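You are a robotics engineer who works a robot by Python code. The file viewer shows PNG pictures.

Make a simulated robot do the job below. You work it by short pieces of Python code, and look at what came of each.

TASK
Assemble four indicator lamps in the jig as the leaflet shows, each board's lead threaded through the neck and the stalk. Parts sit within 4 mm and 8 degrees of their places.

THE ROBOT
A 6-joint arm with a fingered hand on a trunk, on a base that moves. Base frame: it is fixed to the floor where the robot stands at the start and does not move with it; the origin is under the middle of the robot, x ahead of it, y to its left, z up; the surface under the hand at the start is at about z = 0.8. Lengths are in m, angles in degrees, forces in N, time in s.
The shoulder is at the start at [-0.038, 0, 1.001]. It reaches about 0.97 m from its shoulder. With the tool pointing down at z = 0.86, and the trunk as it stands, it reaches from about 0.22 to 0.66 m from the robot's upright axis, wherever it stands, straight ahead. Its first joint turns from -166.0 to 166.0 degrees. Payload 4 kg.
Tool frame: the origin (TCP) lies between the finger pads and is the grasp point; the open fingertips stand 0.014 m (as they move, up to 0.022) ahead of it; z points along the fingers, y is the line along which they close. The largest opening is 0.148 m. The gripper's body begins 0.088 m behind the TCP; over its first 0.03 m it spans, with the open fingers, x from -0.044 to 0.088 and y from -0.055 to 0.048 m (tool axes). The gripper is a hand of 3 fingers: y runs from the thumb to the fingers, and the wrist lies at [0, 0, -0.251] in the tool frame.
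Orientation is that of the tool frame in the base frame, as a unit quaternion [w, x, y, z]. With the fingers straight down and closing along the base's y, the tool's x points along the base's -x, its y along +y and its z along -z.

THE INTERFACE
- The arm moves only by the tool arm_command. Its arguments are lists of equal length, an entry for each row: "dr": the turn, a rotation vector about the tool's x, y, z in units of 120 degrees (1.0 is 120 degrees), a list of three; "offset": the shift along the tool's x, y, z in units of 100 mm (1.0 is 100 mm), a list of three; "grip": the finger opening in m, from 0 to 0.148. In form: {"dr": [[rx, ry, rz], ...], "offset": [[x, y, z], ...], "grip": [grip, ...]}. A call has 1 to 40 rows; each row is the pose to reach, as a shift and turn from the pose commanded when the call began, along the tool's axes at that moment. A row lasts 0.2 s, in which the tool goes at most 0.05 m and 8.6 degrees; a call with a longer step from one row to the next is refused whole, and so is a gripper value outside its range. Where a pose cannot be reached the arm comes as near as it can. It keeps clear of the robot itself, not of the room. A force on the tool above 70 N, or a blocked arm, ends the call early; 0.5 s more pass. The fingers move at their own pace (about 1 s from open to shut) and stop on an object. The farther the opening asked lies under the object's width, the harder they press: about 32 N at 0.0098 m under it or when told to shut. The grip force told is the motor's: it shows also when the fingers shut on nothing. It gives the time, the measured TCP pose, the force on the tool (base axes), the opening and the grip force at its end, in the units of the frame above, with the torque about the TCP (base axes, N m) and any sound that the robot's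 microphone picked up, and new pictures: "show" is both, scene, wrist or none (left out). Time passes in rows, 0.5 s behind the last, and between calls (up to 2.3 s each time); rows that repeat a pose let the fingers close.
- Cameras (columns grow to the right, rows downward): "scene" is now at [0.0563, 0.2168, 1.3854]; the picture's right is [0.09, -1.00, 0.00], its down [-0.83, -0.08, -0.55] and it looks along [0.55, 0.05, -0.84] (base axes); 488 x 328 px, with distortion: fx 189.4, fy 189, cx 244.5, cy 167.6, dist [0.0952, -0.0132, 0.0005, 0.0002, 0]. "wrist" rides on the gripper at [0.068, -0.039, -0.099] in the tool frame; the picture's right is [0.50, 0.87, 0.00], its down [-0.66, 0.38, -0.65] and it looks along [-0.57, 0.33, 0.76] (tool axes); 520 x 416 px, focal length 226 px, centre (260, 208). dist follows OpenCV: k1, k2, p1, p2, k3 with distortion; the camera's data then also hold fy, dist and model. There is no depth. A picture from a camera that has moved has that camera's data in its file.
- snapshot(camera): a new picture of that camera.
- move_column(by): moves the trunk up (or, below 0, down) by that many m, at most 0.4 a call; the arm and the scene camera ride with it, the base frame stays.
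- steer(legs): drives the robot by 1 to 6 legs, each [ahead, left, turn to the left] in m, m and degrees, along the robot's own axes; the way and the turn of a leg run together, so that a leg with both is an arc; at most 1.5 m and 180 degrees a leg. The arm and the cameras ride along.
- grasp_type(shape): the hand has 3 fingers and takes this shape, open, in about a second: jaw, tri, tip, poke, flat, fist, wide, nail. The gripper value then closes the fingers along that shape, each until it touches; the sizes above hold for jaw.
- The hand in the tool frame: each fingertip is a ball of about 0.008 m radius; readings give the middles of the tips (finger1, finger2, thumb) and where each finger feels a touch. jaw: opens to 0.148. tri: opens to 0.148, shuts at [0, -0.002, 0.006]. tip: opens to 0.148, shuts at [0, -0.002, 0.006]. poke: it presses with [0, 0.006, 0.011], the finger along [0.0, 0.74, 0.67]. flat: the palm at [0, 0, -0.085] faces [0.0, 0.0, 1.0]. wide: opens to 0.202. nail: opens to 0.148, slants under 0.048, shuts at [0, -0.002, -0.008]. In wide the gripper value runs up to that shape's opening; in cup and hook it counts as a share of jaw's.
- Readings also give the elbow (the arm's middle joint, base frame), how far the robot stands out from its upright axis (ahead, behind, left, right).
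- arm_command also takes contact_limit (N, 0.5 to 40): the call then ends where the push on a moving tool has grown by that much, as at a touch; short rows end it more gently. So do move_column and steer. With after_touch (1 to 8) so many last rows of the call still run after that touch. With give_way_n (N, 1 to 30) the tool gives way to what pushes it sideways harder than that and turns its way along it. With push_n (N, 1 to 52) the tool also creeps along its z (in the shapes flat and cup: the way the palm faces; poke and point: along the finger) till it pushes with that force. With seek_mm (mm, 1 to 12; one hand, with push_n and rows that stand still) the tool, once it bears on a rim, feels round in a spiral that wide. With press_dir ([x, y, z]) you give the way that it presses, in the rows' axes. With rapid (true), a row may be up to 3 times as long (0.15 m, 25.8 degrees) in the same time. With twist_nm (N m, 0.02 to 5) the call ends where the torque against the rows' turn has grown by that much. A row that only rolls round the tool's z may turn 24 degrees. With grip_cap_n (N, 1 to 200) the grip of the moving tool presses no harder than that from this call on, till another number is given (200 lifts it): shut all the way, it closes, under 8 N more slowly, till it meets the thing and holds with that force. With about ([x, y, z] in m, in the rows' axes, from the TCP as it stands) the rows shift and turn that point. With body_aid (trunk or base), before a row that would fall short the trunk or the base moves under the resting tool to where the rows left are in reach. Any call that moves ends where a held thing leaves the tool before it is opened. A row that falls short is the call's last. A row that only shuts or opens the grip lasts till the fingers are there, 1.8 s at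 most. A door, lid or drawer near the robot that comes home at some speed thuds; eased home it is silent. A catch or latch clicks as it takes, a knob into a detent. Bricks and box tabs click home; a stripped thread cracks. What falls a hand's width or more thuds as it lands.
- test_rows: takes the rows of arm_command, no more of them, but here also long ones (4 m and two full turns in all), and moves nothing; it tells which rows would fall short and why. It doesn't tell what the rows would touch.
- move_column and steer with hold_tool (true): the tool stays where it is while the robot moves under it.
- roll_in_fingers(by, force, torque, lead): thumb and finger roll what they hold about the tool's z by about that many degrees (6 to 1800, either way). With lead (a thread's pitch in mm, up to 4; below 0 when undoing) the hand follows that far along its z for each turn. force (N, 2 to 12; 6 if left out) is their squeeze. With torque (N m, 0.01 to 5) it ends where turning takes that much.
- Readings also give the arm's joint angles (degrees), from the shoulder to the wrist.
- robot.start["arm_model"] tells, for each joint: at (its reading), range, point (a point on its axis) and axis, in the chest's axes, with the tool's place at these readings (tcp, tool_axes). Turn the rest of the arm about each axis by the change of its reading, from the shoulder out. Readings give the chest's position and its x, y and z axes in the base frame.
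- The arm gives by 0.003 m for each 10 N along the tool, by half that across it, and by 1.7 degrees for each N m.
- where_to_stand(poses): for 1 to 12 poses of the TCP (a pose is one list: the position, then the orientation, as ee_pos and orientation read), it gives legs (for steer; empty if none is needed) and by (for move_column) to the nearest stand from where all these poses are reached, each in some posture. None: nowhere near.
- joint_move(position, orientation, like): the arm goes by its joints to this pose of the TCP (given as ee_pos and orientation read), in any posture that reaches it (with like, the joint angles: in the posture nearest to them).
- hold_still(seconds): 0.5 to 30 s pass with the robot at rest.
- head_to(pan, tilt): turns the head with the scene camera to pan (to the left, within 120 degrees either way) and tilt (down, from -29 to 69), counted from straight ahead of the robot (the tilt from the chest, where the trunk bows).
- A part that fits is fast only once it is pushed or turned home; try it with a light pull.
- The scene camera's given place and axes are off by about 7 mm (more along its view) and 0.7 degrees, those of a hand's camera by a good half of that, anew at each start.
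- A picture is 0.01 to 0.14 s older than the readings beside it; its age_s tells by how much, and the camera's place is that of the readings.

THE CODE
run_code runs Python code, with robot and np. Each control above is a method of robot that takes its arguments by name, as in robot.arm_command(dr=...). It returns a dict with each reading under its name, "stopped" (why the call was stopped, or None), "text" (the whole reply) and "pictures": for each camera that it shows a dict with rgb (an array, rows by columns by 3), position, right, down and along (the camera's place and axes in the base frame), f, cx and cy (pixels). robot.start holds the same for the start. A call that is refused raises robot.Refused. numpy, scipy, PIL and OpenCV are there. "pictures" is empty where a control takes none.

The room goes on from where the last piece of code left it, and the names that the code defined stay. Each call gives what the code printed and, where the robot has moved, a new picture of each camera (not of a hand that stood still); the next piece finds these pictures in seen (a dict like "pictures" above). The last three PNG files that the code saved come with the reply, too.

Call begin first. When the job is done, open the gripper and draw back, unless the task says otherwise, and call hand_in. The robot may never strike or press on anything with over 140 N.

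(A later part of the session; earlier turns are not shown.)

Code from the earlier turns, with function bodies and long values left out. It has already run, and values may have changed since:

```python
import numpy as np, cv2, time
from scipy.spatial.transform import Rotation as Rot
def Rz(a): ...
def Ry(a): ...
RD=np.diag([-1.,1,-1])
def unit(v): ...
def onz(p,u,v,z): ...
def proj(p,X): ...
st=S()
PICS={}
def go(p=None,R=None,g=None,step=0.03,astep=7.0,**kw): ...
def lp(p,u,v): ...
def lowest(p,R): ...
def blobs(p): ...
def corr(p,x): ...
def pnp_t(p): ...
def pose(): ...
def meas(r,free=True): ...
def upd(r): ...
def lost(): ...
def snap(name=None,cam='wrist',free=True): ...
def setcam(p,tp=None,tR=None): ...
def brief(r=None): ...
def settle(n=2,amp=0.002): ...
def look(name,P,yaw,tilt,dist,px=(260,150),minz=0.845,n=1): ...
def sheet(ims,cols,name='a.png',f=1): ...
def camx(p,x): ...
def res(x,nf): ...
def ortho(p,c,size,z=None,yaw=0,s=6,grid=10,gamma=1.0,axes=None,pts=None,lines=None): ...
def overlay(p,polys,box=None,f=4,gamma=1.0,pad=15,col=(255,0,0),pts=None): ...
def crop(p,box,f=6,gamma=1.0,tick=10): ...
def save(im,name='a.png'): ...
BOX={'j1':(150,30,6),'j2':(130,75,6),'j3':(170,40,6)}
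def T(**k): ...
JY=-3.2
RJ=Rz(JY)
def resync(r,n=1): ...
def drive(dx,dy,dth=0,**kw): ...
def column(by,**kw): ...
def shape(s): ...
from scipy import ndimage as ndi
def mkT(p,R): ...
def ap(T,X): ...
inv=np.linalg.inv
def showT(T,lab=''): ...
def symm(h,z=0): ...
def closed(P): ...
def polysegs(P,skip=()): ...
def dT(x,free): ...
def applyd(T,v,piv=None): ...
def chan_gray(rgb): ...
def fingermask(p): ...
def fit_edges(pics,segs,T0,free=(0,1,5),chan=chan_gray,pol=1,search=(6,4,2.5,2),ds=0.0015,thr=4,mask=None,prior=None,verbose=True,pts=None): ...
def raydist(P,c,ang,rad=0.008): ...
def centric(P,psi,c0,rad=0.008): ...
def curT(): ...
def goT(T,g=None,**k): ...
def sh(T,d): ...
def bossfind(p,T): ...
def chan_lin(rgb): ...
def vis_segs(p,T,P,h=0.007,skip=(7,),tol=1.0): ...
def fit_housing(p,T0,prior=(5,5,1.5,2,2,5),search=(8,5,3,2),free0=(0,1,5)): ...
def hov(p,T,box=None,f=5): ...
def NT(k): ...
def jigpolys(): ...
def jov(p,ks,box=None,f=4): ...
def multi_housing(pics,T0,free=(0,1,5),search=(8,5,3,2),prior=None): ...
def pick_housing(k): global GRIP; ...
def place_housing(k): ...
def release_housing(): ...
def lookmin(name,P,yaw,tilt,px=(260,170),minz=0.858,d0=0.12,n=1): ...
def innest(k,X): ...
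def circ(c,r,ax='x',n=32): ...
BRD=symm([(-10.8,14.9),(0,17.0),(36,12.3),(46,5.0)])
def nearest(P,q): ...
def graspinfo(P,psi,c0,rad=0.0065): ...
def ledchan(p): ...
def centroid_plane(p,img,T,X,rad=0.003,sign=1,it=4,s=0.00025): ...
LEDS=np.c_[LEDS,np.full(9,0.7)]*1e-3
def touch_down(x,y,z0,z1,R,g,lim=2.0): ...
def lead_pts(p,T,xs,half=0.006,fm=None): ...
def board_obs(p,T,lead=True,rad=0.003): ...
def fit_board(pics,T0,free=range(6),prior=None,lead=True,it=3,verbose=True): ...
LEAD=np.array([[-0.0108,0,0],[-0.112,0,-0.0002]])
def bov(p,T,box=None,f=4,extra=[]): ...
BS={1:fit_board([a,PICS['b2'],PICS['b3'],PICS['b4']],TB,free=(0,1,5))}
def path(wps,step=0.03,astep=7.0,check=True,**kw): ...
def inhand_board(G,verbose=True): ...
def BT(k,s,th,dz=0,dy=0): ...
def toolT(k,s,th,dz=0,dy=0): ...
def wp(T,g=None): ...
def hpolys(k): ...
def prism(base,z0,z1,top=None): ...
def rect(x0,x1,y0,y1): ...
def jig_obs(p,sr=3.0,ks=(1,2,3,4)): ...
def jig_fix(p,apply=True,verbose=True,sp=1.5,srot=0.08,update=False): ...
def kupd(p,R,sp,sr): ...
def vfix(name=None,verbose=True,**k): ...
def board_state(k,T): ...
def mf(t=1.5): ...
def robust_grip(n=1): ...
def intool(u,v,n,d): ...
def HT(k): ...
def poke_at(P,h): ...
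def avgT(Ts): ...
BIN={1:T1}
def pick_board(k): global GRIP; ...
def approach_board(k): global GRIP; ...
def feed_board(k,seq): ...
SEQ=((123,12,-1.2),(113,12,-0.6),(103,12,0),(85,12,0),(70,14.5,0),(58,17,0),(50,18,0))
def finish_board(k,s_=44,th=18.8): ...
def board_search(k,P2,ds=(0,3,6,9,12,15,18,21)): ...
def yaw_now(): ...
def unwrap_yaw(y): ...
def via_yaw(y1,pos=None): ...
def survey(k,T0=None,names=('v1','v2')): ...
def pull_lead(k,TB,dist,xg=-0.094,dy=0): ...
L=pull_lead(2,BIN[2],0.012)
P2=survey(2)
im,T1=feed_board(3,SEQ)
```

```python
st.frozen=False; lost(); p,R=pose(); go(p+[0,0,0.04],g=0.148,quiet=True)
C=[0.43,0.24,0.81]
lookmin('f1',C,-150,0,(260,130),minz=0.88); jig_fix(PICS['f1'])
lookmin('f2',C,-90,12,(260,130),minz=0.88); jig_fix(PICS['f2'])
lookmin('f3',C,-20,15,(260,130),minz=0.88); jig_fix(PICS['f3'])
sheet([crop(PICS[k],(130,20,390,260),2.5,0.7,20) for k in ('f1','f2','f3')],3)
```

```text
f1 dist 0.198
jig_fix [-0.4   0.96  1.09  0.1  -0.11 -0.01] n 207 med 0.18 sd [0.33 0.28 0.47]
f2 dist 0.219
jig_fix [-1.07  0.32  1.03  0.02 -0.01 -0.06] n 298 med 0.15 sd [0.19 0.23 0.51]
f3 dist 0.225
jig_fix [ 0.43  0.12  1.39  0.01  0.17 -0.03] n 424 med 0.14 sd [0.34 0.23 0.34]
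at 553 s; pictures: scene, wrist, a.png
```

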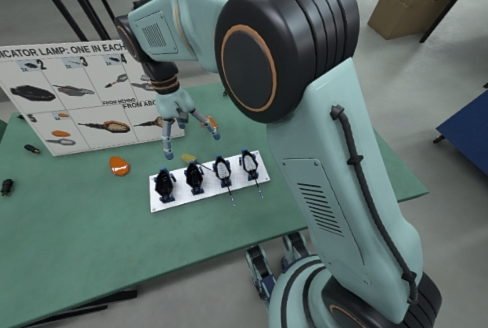

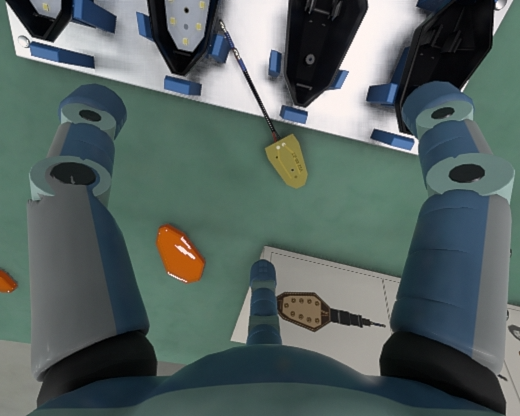

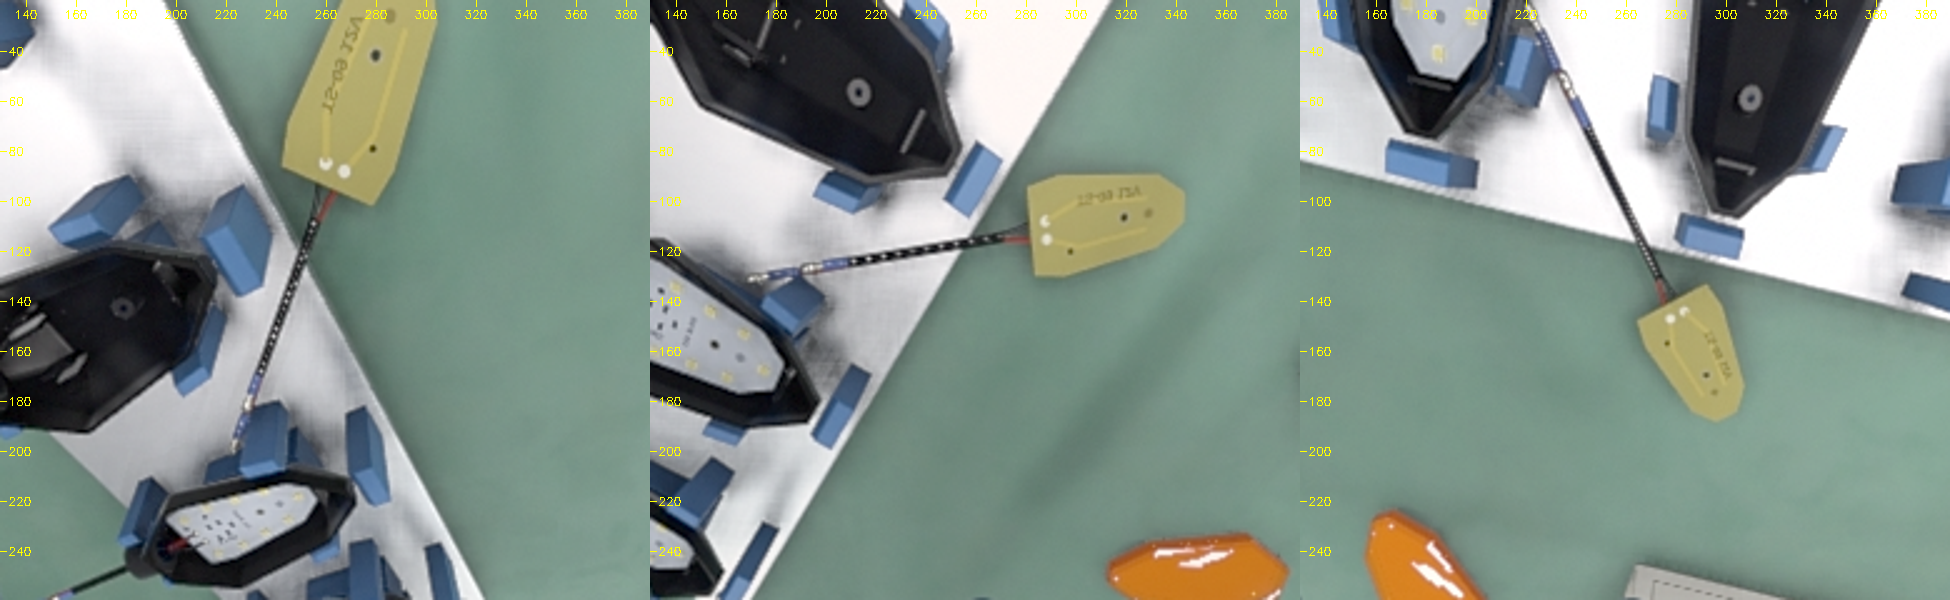

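```python
BOX.update({k:(130,20,2.5) for k in ('f1','f2','f3')})
K={'padA':T(f1=(326,164),f2=(395,221),f3=(384,311)),'padB':T(f1=(344,171),f2=(396,239),f3=(370,318)),'hole':T(f1=(376,55),f2=(474,217),f3=(406,375)),
'dot':T(f1=(373,149),f2=(420,251),f3=(367,343)),'sleeve':T(f1=(258,375),f2=(200,263),f3=(287,125)),'tip':T(f1=(232,448),f2=(97,279),f3=(228,10))}
for k,(X,e) in K.items(): print(k,X,innest(3,X),np.abs(e).max())
ex=unit(K['hole'][0]-K['sleeve'][0]); print(np.degrees(np.arctan2(ex[1],ex[0])),np.degrees(np.arcsin(ex[2])))
sl=PICS['s_left']; print('wall',[onz(sl,u/2.5,v/2.5,0).round(2) for u,v in ((80,820),(250,465),(418,97))])
sr=PICS['s_right']; print('wall r',[onz(sr,u/2.5,v/2.5,0).round(2) for u,v in ((1200,815),(1105,370),(1055,372),(825,305))])
print('legs',[onz(PICS['s_floor'],u/2.5,v/2.5,0).round(2) for u,v in ((470,445),(430,420),(845,703))])
print('edge',[onz(PICS['s_floor'],u/2.5,v/2.5,0.8).round(3) for u,v in ((258,268),(600,510),(900,705))])
print(st.r['stands out'])
```

```text
padA [0.443  0.2645 0.8073] [75.1  2.3  7.3] 0.2
padB [0.4467 0.2598 0.8061] [79.1 -2.2  6.1] 0.0
hole [0.4677 0.2799 0.8024] [99.  19.1  2.4] 0.1
dot [0.4567 0.2606 0.8055] [89.1 -0.7  5.5] 0.2
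sleeve [0.3891 0.2193 0.8176] [ 23.9 -45.8  17.6] 0.7
tip [0.3616 0.1973 0.819 ] [ -2.3 -69.3  19. ] 1.4
37.631371917521456 -8.752225635190072
wall [array([-1.12,  0.33,  0.  ]), array([-1.1 ,  1.17,  0.  ]), array([-0.91,  3.8 ,  0.  ])]
wall r [array([-1.16, -0.24,  0.  ]), array([-1.24, -1.57,  0.  ]), array([-1.09, -1.51,  0.  ]), array([-0.3 , -1.63,  0.  ])]
legs [array([0.21, 0.83, 0.  ]), array([0.22, 0.99, 0.  ]), array([ 0.14, -0.35,  0.  ])]
edge [array([0.176, 0.893, 0.8  ]), array([0.118, 0.304, 0.8  ]), array([ 0.104, -0.053,  0.8  ])]
[0.576, 0.316, 0.35, 0.26]
at 553 s; pictures: none, as the robot has not moved
```

```python
def chan_yel(rgb):
    c=rgb.astype(np.float32); return -(c[...,0]*1.0-c[...,2])*1.5
R0=Rz(37.6)@Ry(8); T0=mkT(K['hole'][0]+[0,0,0.001]-R0@[0.0237,0,0],R0)
def fit_under(pics,T0,free=range(6),prior=None,search=(5,3,2),mask=fingermask): return fit_edges(pics,polysegs(BRD),T0,free=free,chan=chan_yel,search=search,thr=8,mask=mask,prior=prior)
TU=fit_under([PICS[k] for k in ('f1','f2','f3')],T0); showT(TU); print(ap(TU,BRD)[:,2])
yawU=Rot.from_matrix(TU[:3,:3]).as_euler('ZYX',degrees=True)[0]; cU=ap(TU,[0.0276,0,0])[0]
go([cU[0],cU[1],0.9],Rz(yawU-150)@RD,quiet=True)
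shape('nail'); go(g=0.046,quiet=True); r=go([cU[0],cU[1],0.83],step=0.015,contact_limit=3); print(r['fingertips'])
a=vfix(); T1=fit_under([a],TU,free=(0,1,5)); showT(T1)
save(overlay(a,[ap(T1,closed(BRD))],(100,90,420,300),5,0.8))
```

```text
fit d [-0.18 -0.21 -0.2   0.73 -1.01  0.37] n 256 med 0.01 inl 1.0
 pos [448.9 265.3 806.5] ypr [37.97  6.75 -0.04]
[0.8077 0.8065 0.8022 0.801  0.801  0.8022 0.8064 0.8077]
t 557.4 est [0.4705 0.2817 0.8999] ee [0.4704, 0.2813, 0.9002] F [-0.4, 0.5, -0.1] w 0.1476 gf 0.1 stop: None
   tips [[0.0711, 0.0412, 0.0063], [-0.0713, 0.0408, 0.0057], [-0.0004, -0.0814, 0.0062]]
t 563.2 est [0.4703 0.2823 0.83  ] ee [0.4701, 0.2825, 0.8301] F [0.5, 0.1, -0.5] w 0.0477 gf 0.1 stop: None
[[0.027, 0.0159, -0.008], [-0.0264, 0.016, -0.0083], [-0.0001, -0.0311, -0.0084]]
jig_fix [-0.    1.2   1.23  0.03 -0.1  -0.07] n 208 med 0.31 sd [0.16 0.1  0.38]
fit d [0.58 0.19 0.62] n 72 med 0.11 inl 0.85
 pos [449.5 265.5 806.5] ypr [38.59  6.75 -0.04]
at 563 s; pictures: scene, wrist, a.png
```

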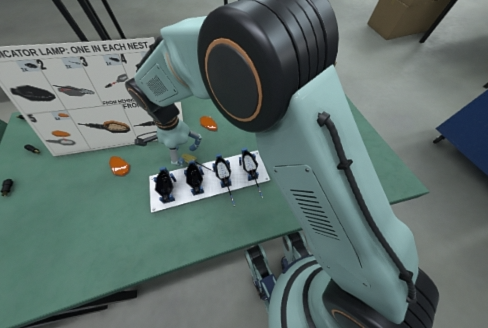

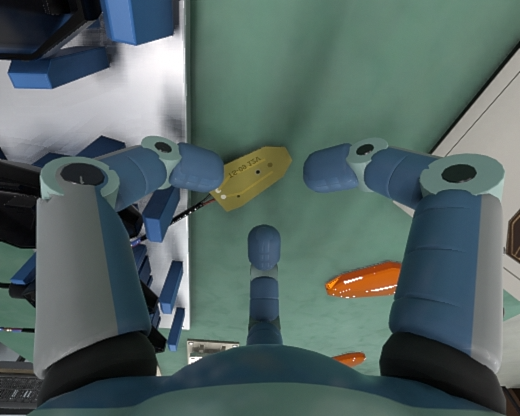

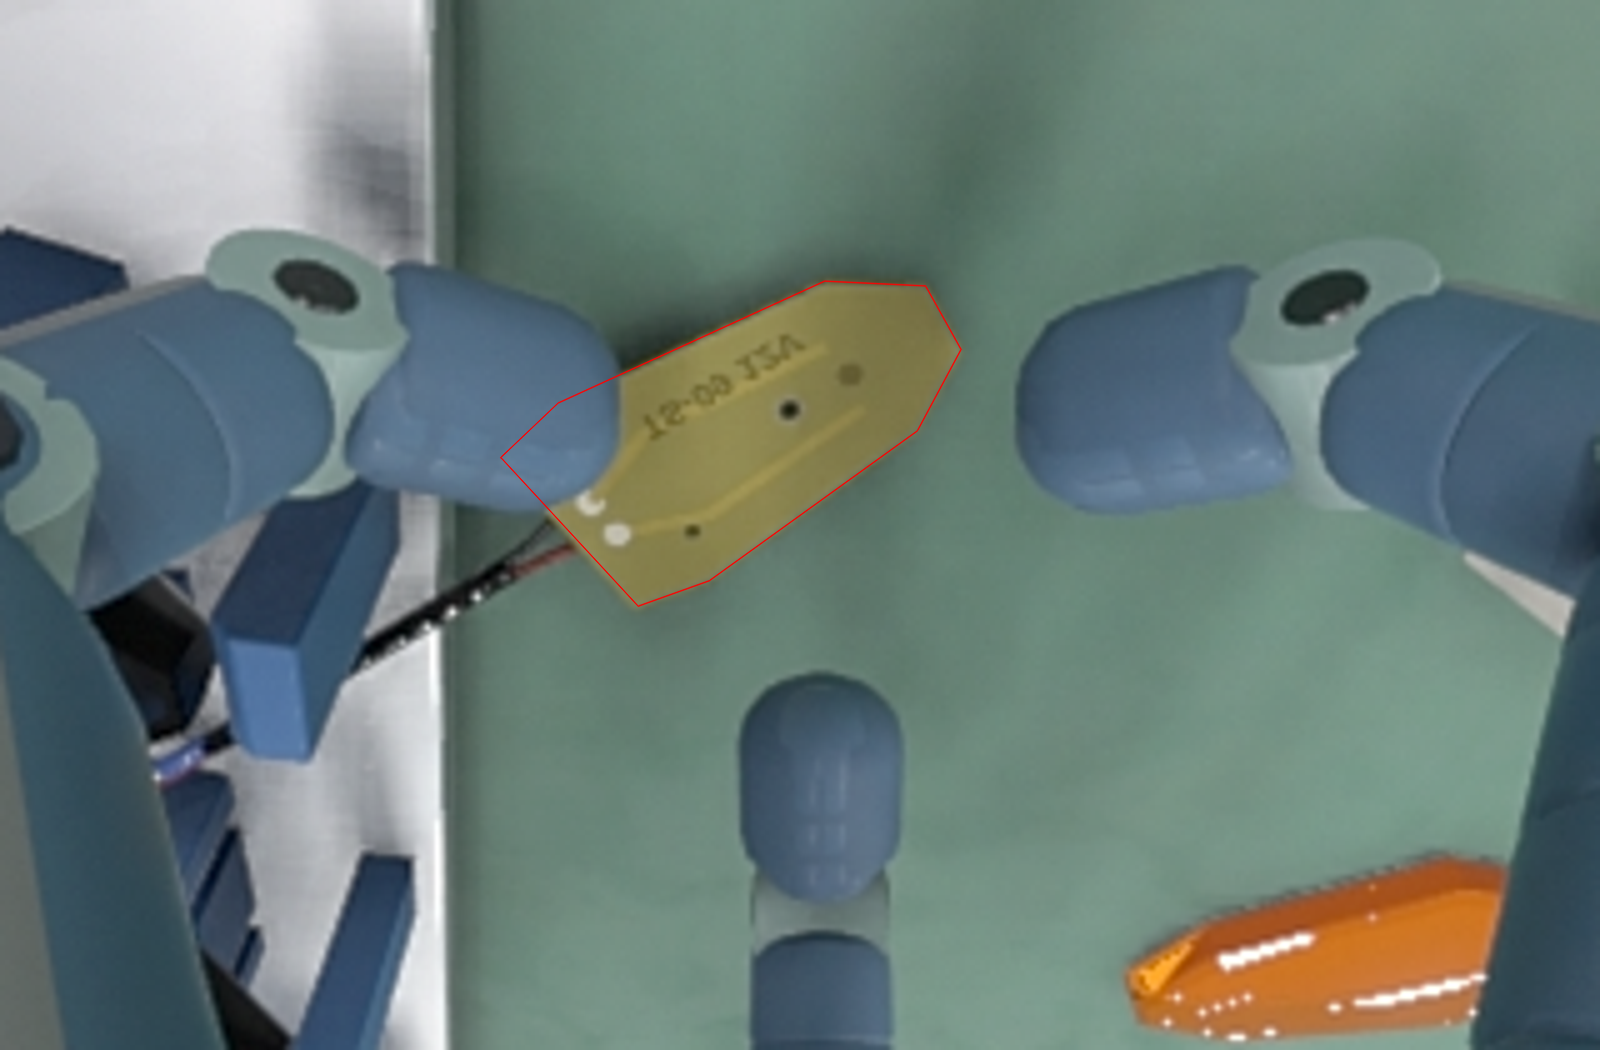

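```python
cU=ap(avgT([TU,T1]),[0.0276,0,0])[0]
go([cU[0],cU[1],0.812],step=0.004,contact_limit=3,quiet=True)
r=go([cU[0],cU[1],0.798],step=0.001,contact_limit=2.5); print(r['fingertips']); a=snap()
p,R=pose()
r=path([(p,None,0.0,3)],grip_cap_n=5,push_n=3); print(r['fingertips']); b=snap(); mf()
sheet([crop(x,(100,90,420,300),3,0.8,20) for x in (a,b)],2)
```

```text
t 567.0 est [0.4707 0.2808 0.8057] ee [0.4707, 0.2808, 0.8059] F [0.6, 0.5, 0.7] w 0.0477 gf 0.0 stop: stopped in row 10: the force on the tool changed by as much as was asked; the commanded pose now lies on the row's line, as far along as the tool got
   > touch: [-, -, [-0.0006, -0.048, -0.005]]
   > stopped in row 10: the force on the tool changed by as much as was asked; the commanded pose now lies on the row's line, as far along as the tool got
[[0.027, 0.0159, -0.008], [-0.0264, 0.016, -0.0083], [-0.0001, -0.0311, -0.0084]]
t 570.6 est [0.4713 0.2814 0.8034] ee [0.4713, 0.2814, 0.8033] F [0.0, 0.2, 3.6] w 0.0178 gf 5.3 stop: None
   > mean force: [-0.5, -0.15, 2.79]
   > touch: [-, [-0.0172, 0.0079, -0.0022], [-0.0029, -0.0177, -0.0018]]
[[0.0012, 0.0007, -0.0112], [-0.0189, 0.0128, -0.0078], [0.0002, -0.0218, -0.0078]]
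   mean F (nest axes) [-0.55  0.08  4.54] w 0.0178 touch [None, [-0.0169, 0.0074, -0.0026], [-0.0033, -0.0177, -0.0018]]
at 572 s; pictures: scene, wrist, a.png
```

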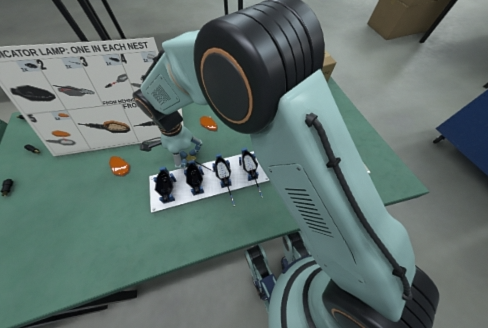

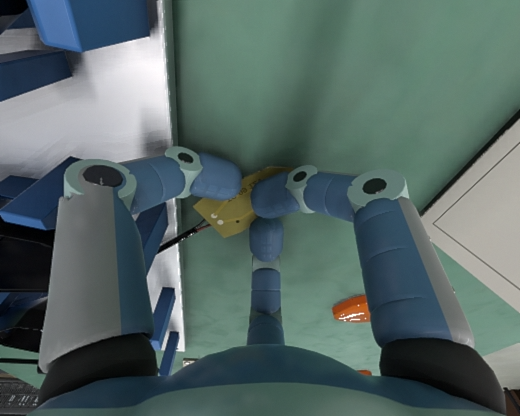

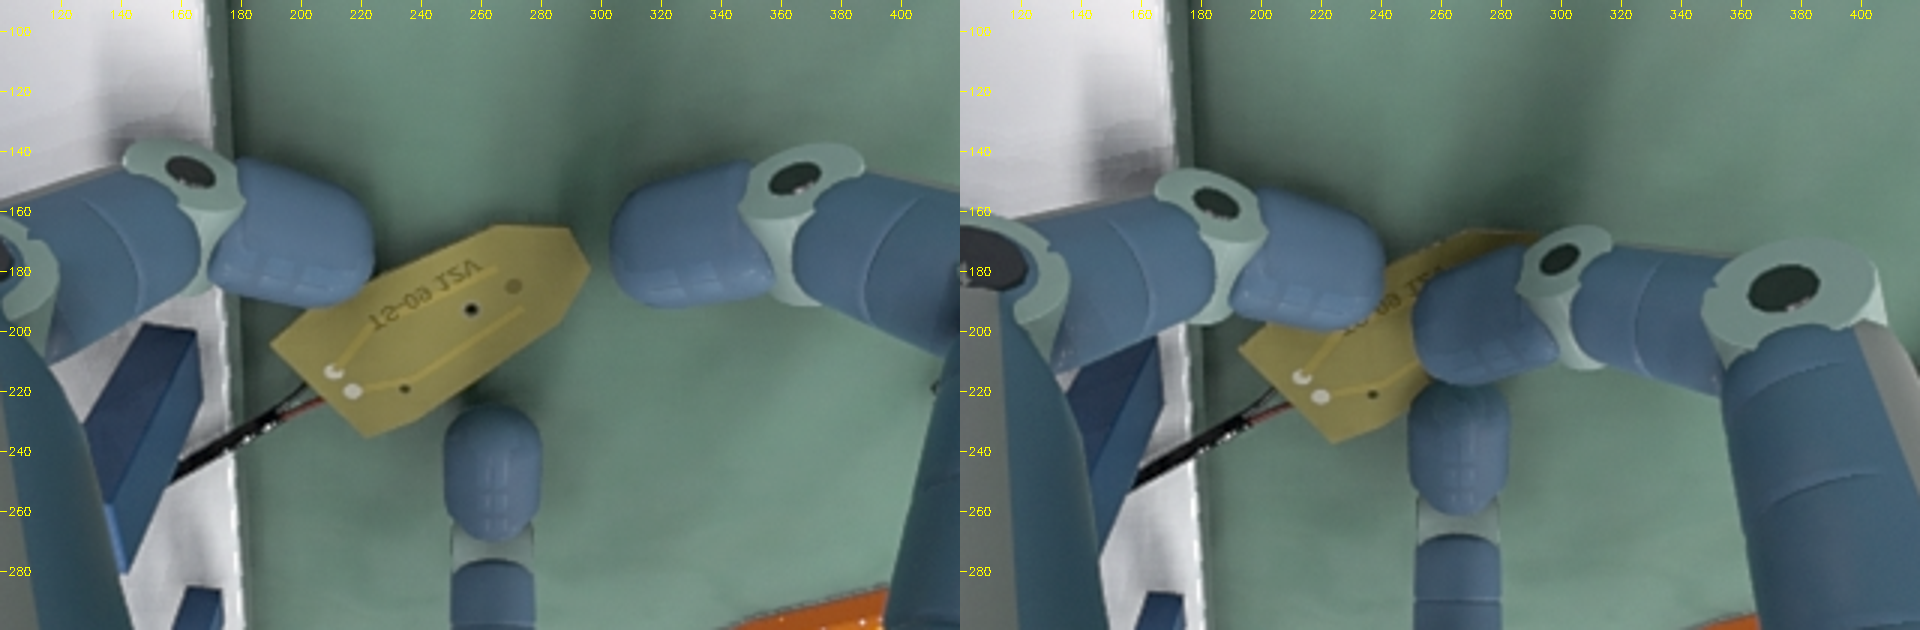

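```python
p,R=pose(); st.frozen=False
r=go(p+[0,0,0.009],step=0.002); print(r['fingertips']); a=snap(); mf(2); b=snap()
sheet([crop(x,(100,90,420,300),3,0.8,20) for x in (a,b)],2)
```

```text
t 573.4 est [0.4711 0.2817 0.8117] ee [0.4709, 0.2821, 0.8111] F [0.1, 0.8, 0.2] w 0.0149 gf 2.7 stop: None
   > touch: [-, [-0.0161, 0.0085, 0.0003], [-0.003, -0.0185, -0.0006]]
[[0.0015, 0.0004, -0.0101], [-0.0183, 0.0119, -0.0065], [0.0, -0.0215, -0.0079]]
   mean F (nest axes) [-0.04 -0.04  0.09] w 0.0 touch None
at 575 s; pictures: scene, wrist, a.png
```

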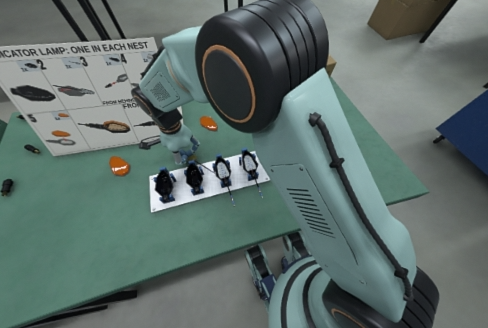

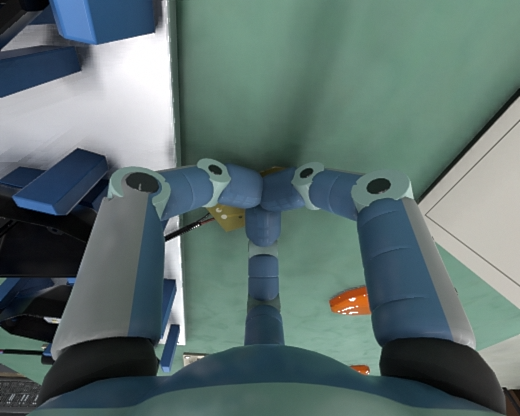

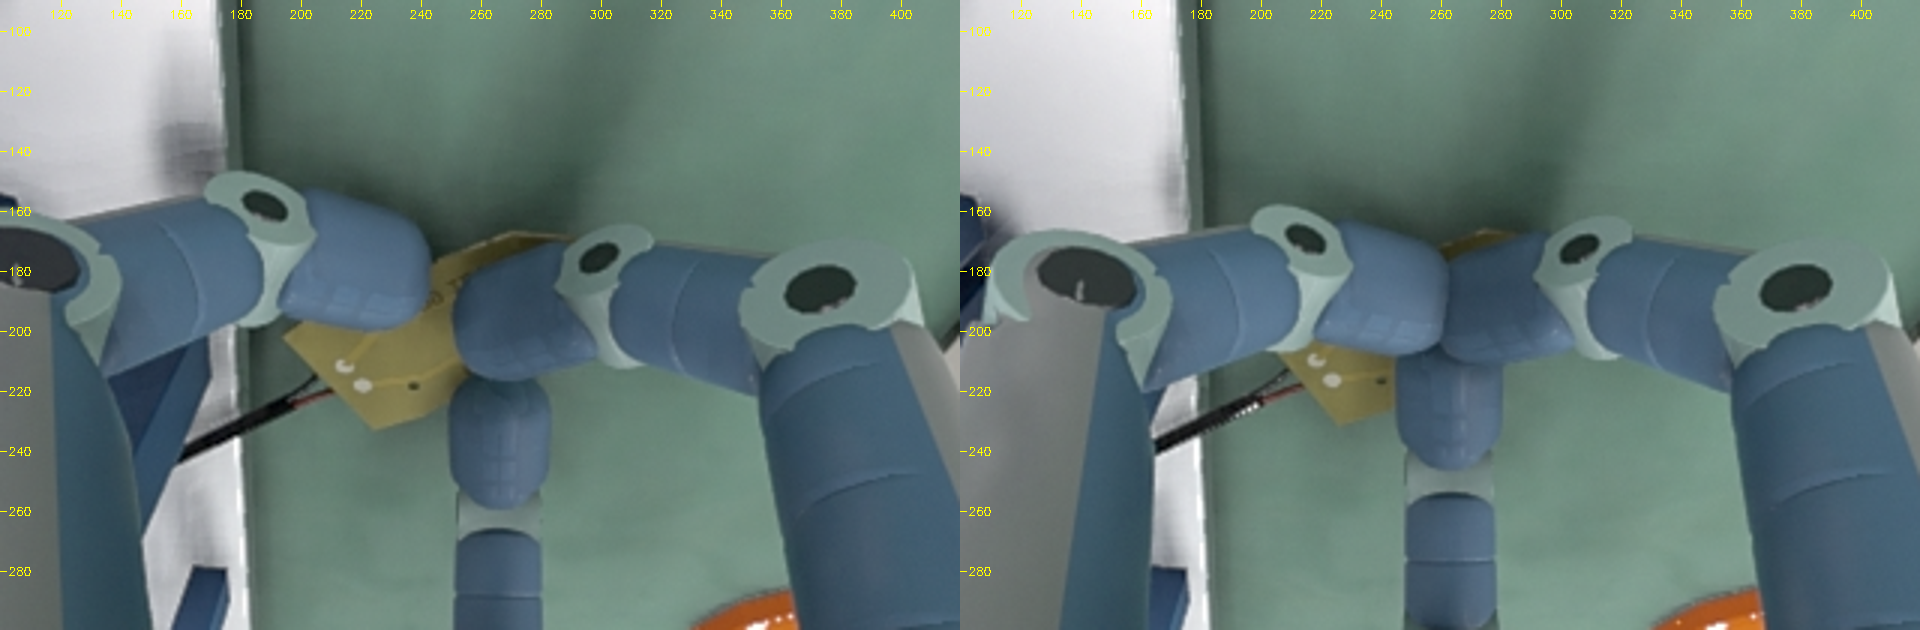

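```python
p,R=pose(); go(p+[0,0,0.012],step=0.004,quiet=True); go(p+[0,0,0.02],g=0.046,quiet=True); a=vfix()
T1=fit_under([a],TU,free=(0,1,5),search=(8,5,3,2)); showT(T1); TU=T1
save(overlay(a,[ap(T1,closed(BRD))],(100,90,420,300),4,0.8))
st.frozen=False
go(p+[0,0,0.05],quiet=True); go([0.49,0.16,0.87],quiet=True); go([0.49,0.16,0.812],g=0.044,step=0.015,contact_limit=3,quiet=True)
r=go([0.49,0.16,0.798],step=0.001,contact_limit=3); 
p,R=pose(); r=path([(p,None,None,6)],push_n=4); print(r['fingertips']); print(np.round((np.array(r['touch'],float)-np.array(r['fingertips']))*1e3,1) if all(t is not None for t in r['touch']) else '')
go(pose()[0]+[0,0,0.04],quiet=True)
```

```text
t 576.1 est [0.4709 0.282  0.8112] ee [0.4709, 0.282, 0.8109] F [-0.5, 0.2, 0.8] w 0.0 gf 5.0 stop: stopped in row 1: the held thing left the tool; the commanded pose is now the measured one
   > stopped in row 1: the held thing left the tool; the commanded pose is now the measured one
jig_fix [-0.89  0.97  0.83  0.16 -0.07 -0.08] n 199 med 0.33 sd [0.2  0.1  0.39]
fit d [ 4.24 -2.31 -3.84] n 54 med 0.11 inl 0.98
 pos [453.2 263.  806.5] ypr [34.13  6.75 -0.04]
t 585.1 est [0.4898 0.1606 0.7991] ee [0.4898, 0.1606, 0.7991] F [-0.3, -0.2, 0.2] w 0.0428 gf 0.0 stop: stopped in row 14: the force on the tool changed by as much as was asked; the commanded pose now lies on the row's line, as far along as the tool got
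   > touch: [[0.0228, 0.0112, -0.0001], -, -]
   > stopped in row 14: the force on the tool changed by as much as was asked; the commanded pose now lies on the row's line, as far along as the tool got
t 586.8 est [0.4896 0.1605 0.7989] ee [0.4896, 0.1605, 0.7989] F [-0.8, 0.0, 4.9] w 0.0433 gf 0.0 stop: None
   > mean force: [-0.22, -0.07, 3.56]
   > touch: [[0.0237, 0.0105, -0.0002], [-0.0226, 0.0109, 0.0002], [0.0002, -0.0295, 0.0001]]
[[0.0254, 0.0149, -0.0091], [-0.026, 0.0152, -0.0077], [-0.0003, -0.0293, -0.0074]]
[[-1.7 -4.4  8.9]
 [ 3.4 -4.3  7.9]
 [ 0.5 -0.2  7.5]]
at 588 s; pictures: scene, wrist, a.png
```

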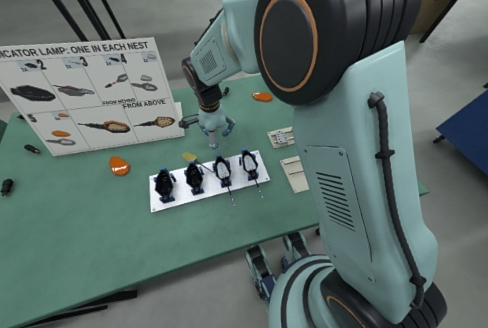

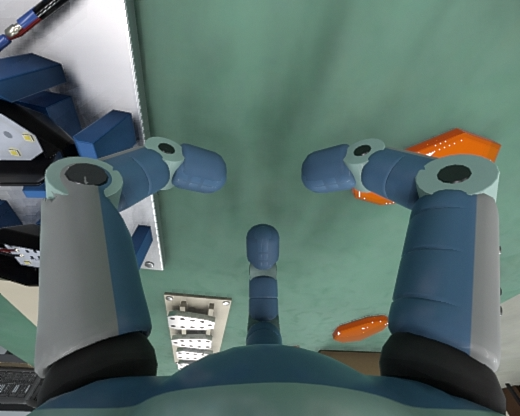

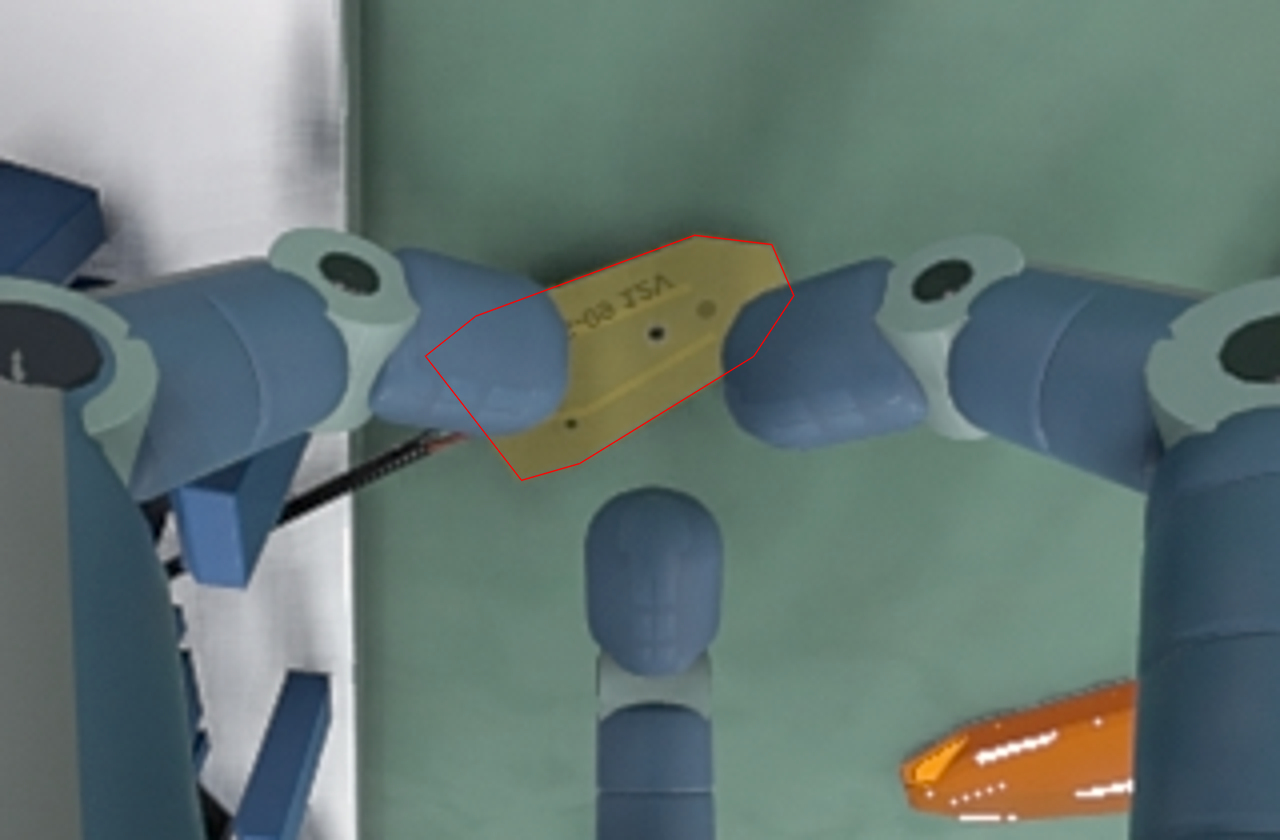

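```python
yawU=Rot.from_matrix(TU[:3,:3]).as_euler('ZYX',degrees=True)[0]; cU=ap(TU,[0.028,0,0])[0]
go([cU[0],cU[1],0.86],Rz(yawU-150)@RD,0.043,quiet=True); go([cU[0],cU[1],0.822],step=0.015,quiet=True)
a=vfix(); TU=fit_under([a],TU,free=(0,1,5)); showT(TU); cU=ap(TU,[0.028,0,0])[0]
go([cU[0],cU[1],0.808],step=0.004,contact_limit=3,quiet=True)
r=go([cU[0],cU[1],0.796],step=0.001,contact_limit=2.5); print(r['fingertips']); a=snap()
save(overlay(a,[ap(TU,closed(BRD))],(100,90,420,300),4,0.8))
```

```text
jig_fix [-0.53  0.81  1.34  0.21 -0.02 -0.06] n 170 med 0.31 sd [0.2  0.1  0.52]
fit d [-0.1  -0.08 -0.  ] n 72 med 0.12 inl 0.94
 pos [453.1 263.  806.5] ypr [34.13  6.75 -0.04]
t 593.0 est [0.4771 0.2772 0.8037] ee [0.4771, 0.2772, 0.8039] F [-0.3, 0.2, 0.9] w 0.0422 gf 0.0 stop: stopped in row 7: the force on the tool changed by as much as was asked; the commanded pose now lies on the row's line, as far along as the tool got
   > touch: [-, -, [-0.0013, -0.0537, -0.0074]]
   > stopped in row 7: the force on the tool changed by as much as was asked; the commanded pose now lies on the row's line, as far along as the tool got
[[0.0254, 0.0149, -0.0091], [-0.0249, 0.0139, -0.0075], [0.0002, -0.029, -0.008]]
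at 593 s; pictures: scene, wrist, a.png
```

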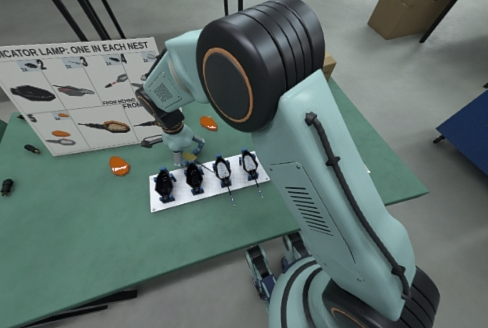

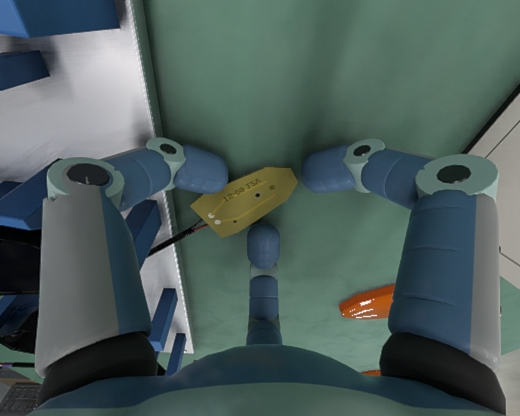

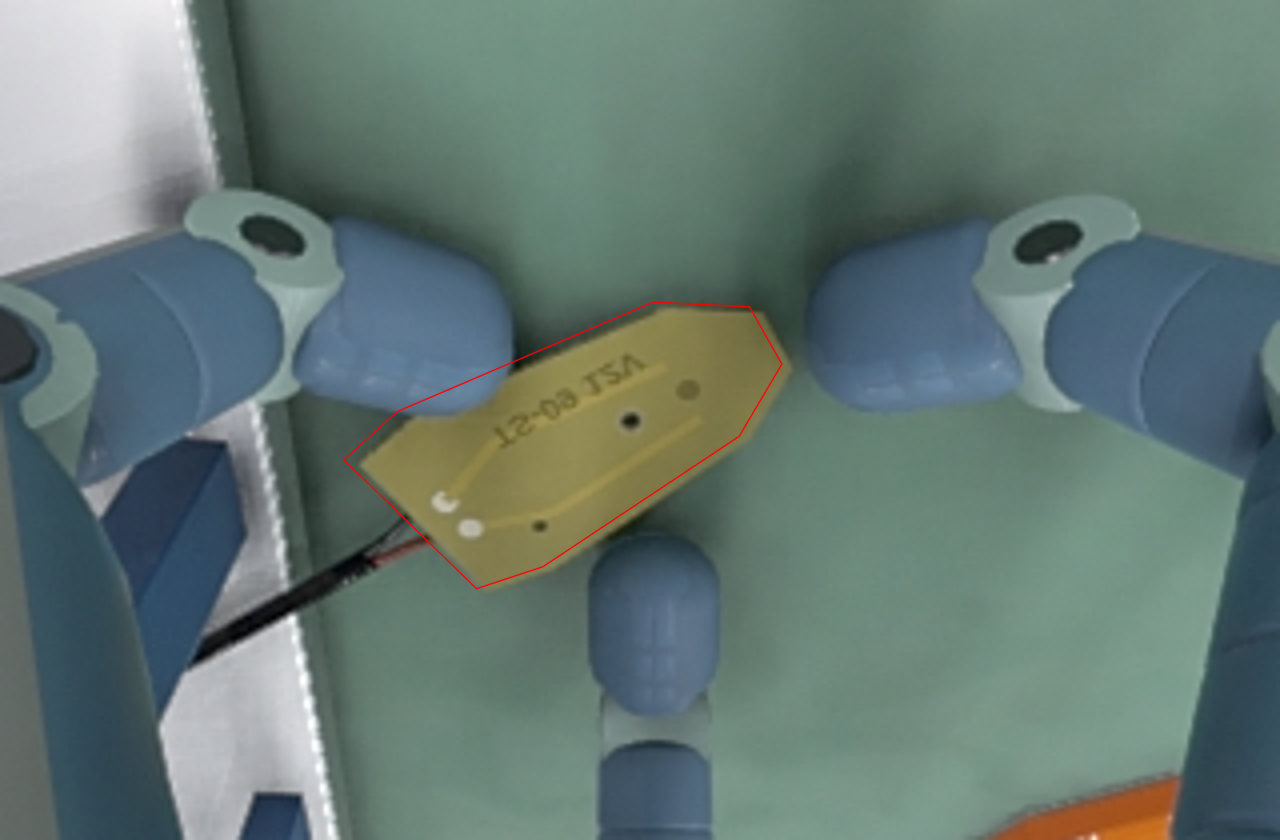

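```python
p,R=pose(); d=Rz(-15)@[0.007,0,0]
r=path([(p+d,None,None,7),(None,None,None,4)],push_n=3); print(r['fingertips']); a=snap()
ok=r['ee_pos'][2]<0.8015
if ok:
    p,R=pose(); r=path([(p,None,0.0,3)],grip_cap_n=5,push_n=3); print(r['fingertips']); mf()
b=snap()
sheet([crop(x,(100,90,420,300),3,0.8,20) for x in (a,b)],2)
```

```text
t 595.6 est [0.4835 0.2748 0.8003] ee [0.4835, 0.2748, 0.8002] F [-1.2, 1.4, 2.6] w 0.0429 gf 0.1 stop: None
   > mean force: [-1.51, 0.78, 3.1]
   > touch: [[0.0234, 0.0111, -0.001], [-0.0216, 0.0112, -0.0002], [-0.0006, -0.0296, -0.0003]]
[[0.0254, 0.0149, -0.0091], [-0.0253, 0.0135, -0.0083], [0.0009, -0.0304, -0.0079]]
t 596.8 est [0.4836 0.274  0.7997] ee [0.4836, 0.274, 0.7997] F [0.3, -0.7, 2.3] w 0.0311 gf 4.9 stop: None
   > mean force: [0.18, -1.32, 3.56]
   > touch: [-, [-0.0186, 0.0089, -0.0001], [-0.0007, -0.0241, -0.0013]]
[[0.0165, 0.0099, -0.0072], [-0.0219, 0.0124, -0.0077], [-0.0002, -0.0252, -0.0083]]
   mean F (nest axes) [0.67 0.57 2.21] w 0.0276 touch [[0.0115, 0.0032, -0.0013], [-0.0174, 0.0069, -0.003], [-0.0043, -0.0186, -0.0085]]
at 598 s; pictures: scene, wrist, a.png
```

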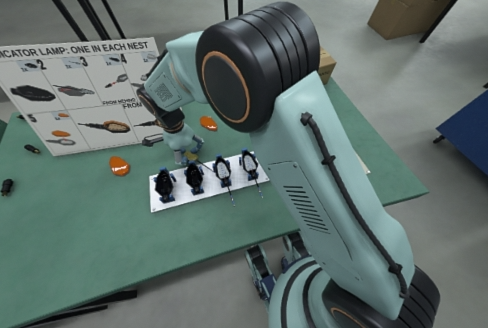

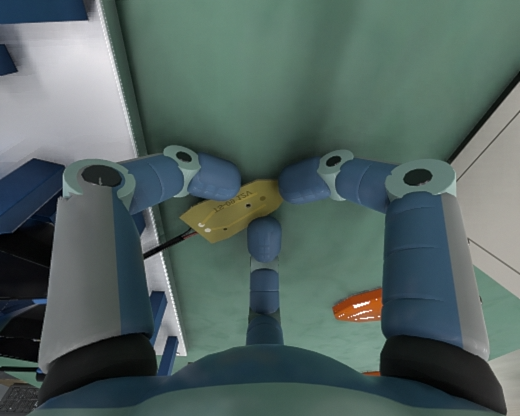

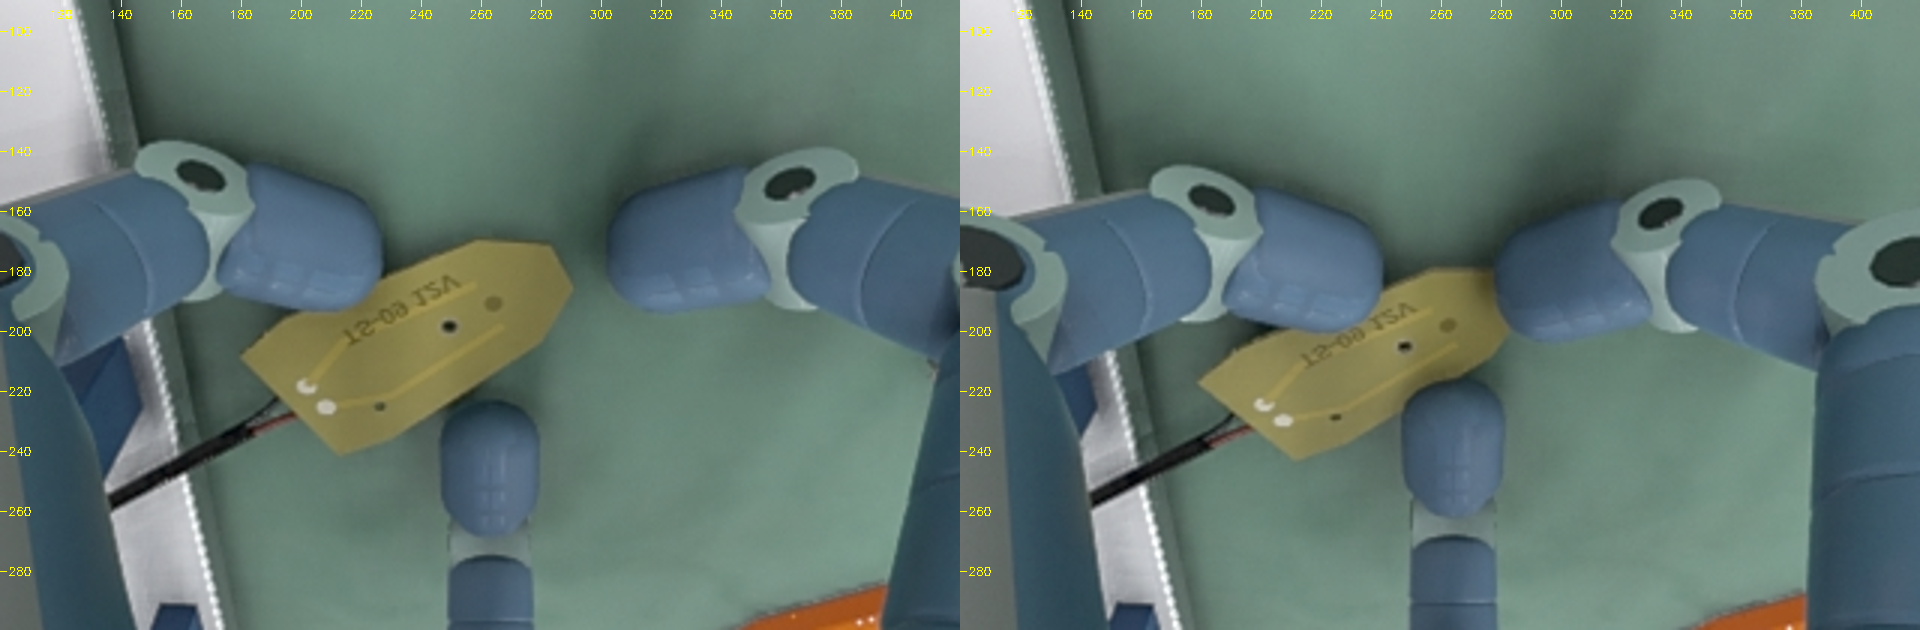

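```python
p,R=pose(); st.frozen=False
r=go(p+[0,0,0.009],step=0.002); print(r['fingertips']); a=snap(); mf(4); b=snap(); mf(4); c=snap()
sheet([crop(x,(130,120,370,280),2.7,0.8,20) for x in (a,b,c)],3)
```

```text
t 599.7 est [0.4839 0.2747 0.8077] ee [0.4842, 0.2753, 0.8068] F [-0.4, 0.8, -0.2] w 0.0257 gf 3.1 stop: None
   > touch: [[0.0122, 0.0022, -0.0022], [-0.0172, 0.0051, -0.0036], [-0.0039, -0.0172, -0.0027]]
[[0.0135, 0.0079, -0.0091], [-0.0185, 0.0116, -0.0097], [-0.0004, -0.0218, -0.0092]]
   mean F (nest axes) [-0.15  0.34  0.05] w 0.0243 touch [[0.0121, 0.0019, -0.002], [-0.017, 0.0051, -0.0022], [-0.0027, -0.0178, -0.0023]]
   mean F (nest axes) [-0.06  0.17 -0.08] w 0.0243 touch [[0.0117, 0.0023, -0.0029], [-0.0171, 0.0063, -0.0017], [-0.0035, -0.018, -0.0021]]
at 608 s; pictures: scene, wrist, a.png
```

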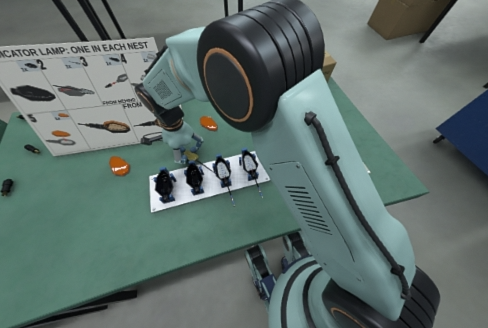

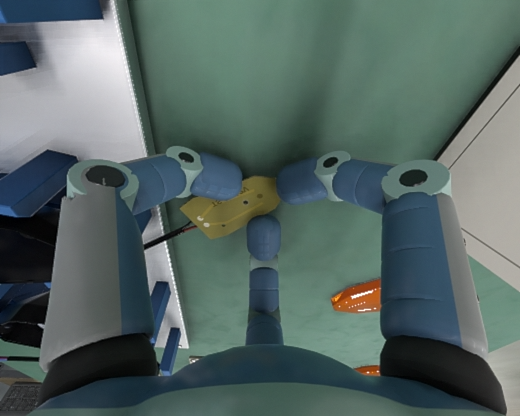

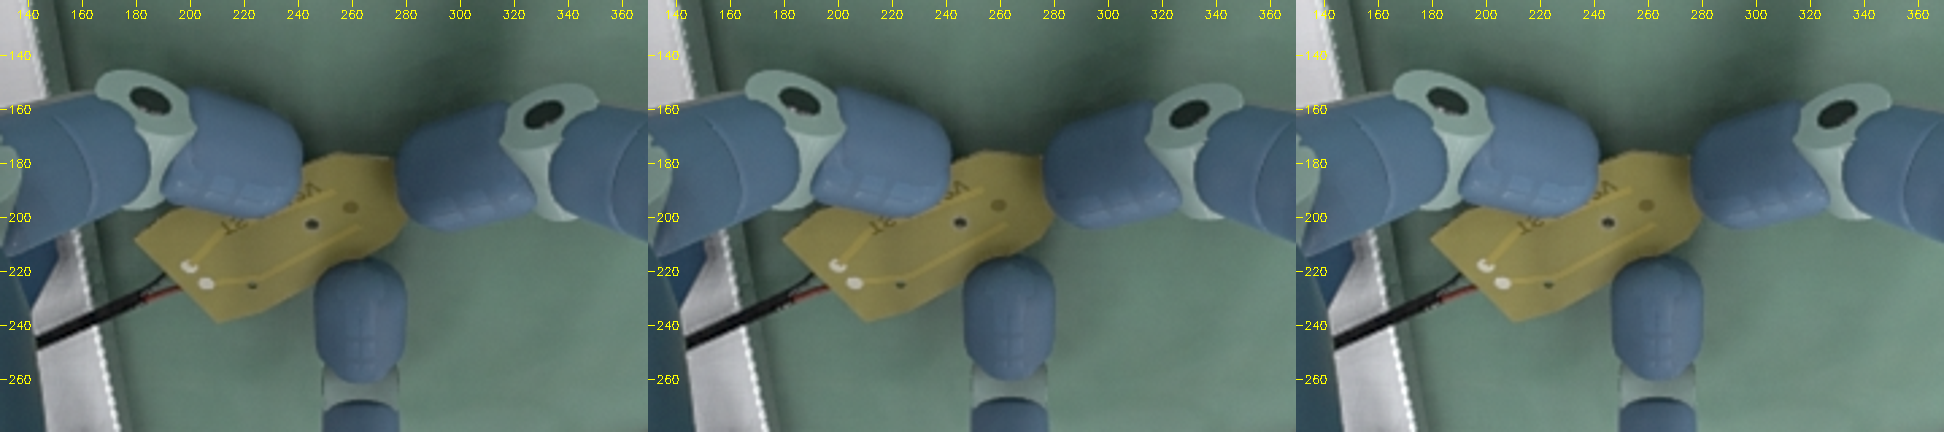

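```python
a=vfix(); GN0=mkT([0.034,0,-0.002],Rz(-150)@RD)
T1=fit_under([a],curT()@inv(GN0),prior=(5,5,1.5,3,3,5),search=(8,5,3,2)); showT(T1); GN=inv(T1)@curT(); showT(GN,'tool in board')
for x_ in (-0.03,-0.06,-0.09,-0.112): print(innest(3,ap(T1,[x_,0,-0.0014])[0]))
save(overlay(a,[ap(T1,closed(BRD)),ap(T1,LEAD-[0,0,0.0014])],(100,90,420,300),4,0.8))
p,R=pose(); st.frozen=False
r=go(p+Rz(30)@[0.008,0,0.004],step=0.002,contact_limit=2.5)
```

```text
jig_fix [-1.17  1.52  1.39  0.2   0.   -0.02] n 154 med 0.15 sd [0.2  0.07 0.37]
fit d [-0.92  0.02 -0.12 -1.19  2.86 -1.92] n 61 med 0.1 inl 0.97
 pos [453.3 257.6 810.5] ypr [32.34  2.85  0.76]
tool in board pos [34.8  0.6 -0. ] ypr [ 31.97  -2.27 177.91]
[ 61.3 -21.4  10.6]
[ 37.  -38.9  12.1]
[ 12.6 -56.3  13.6]
[ -5.3 -69.   14.7]
t 609.0 est [0.4893 0.2805 0.8126] ee [0.4897, 0.2788, 0.811] F [0.0, 0.1, 0.1] w 0.0243 gf 5.7 stop: None
   > touch: [[0.0122, 0.0024, -0.0022], [-0.0178, 0.0059, -0.0017], [-0.0029, -0.0181, -0.0016]]
at 609 s; pictures: scene, wrist, a.png
```

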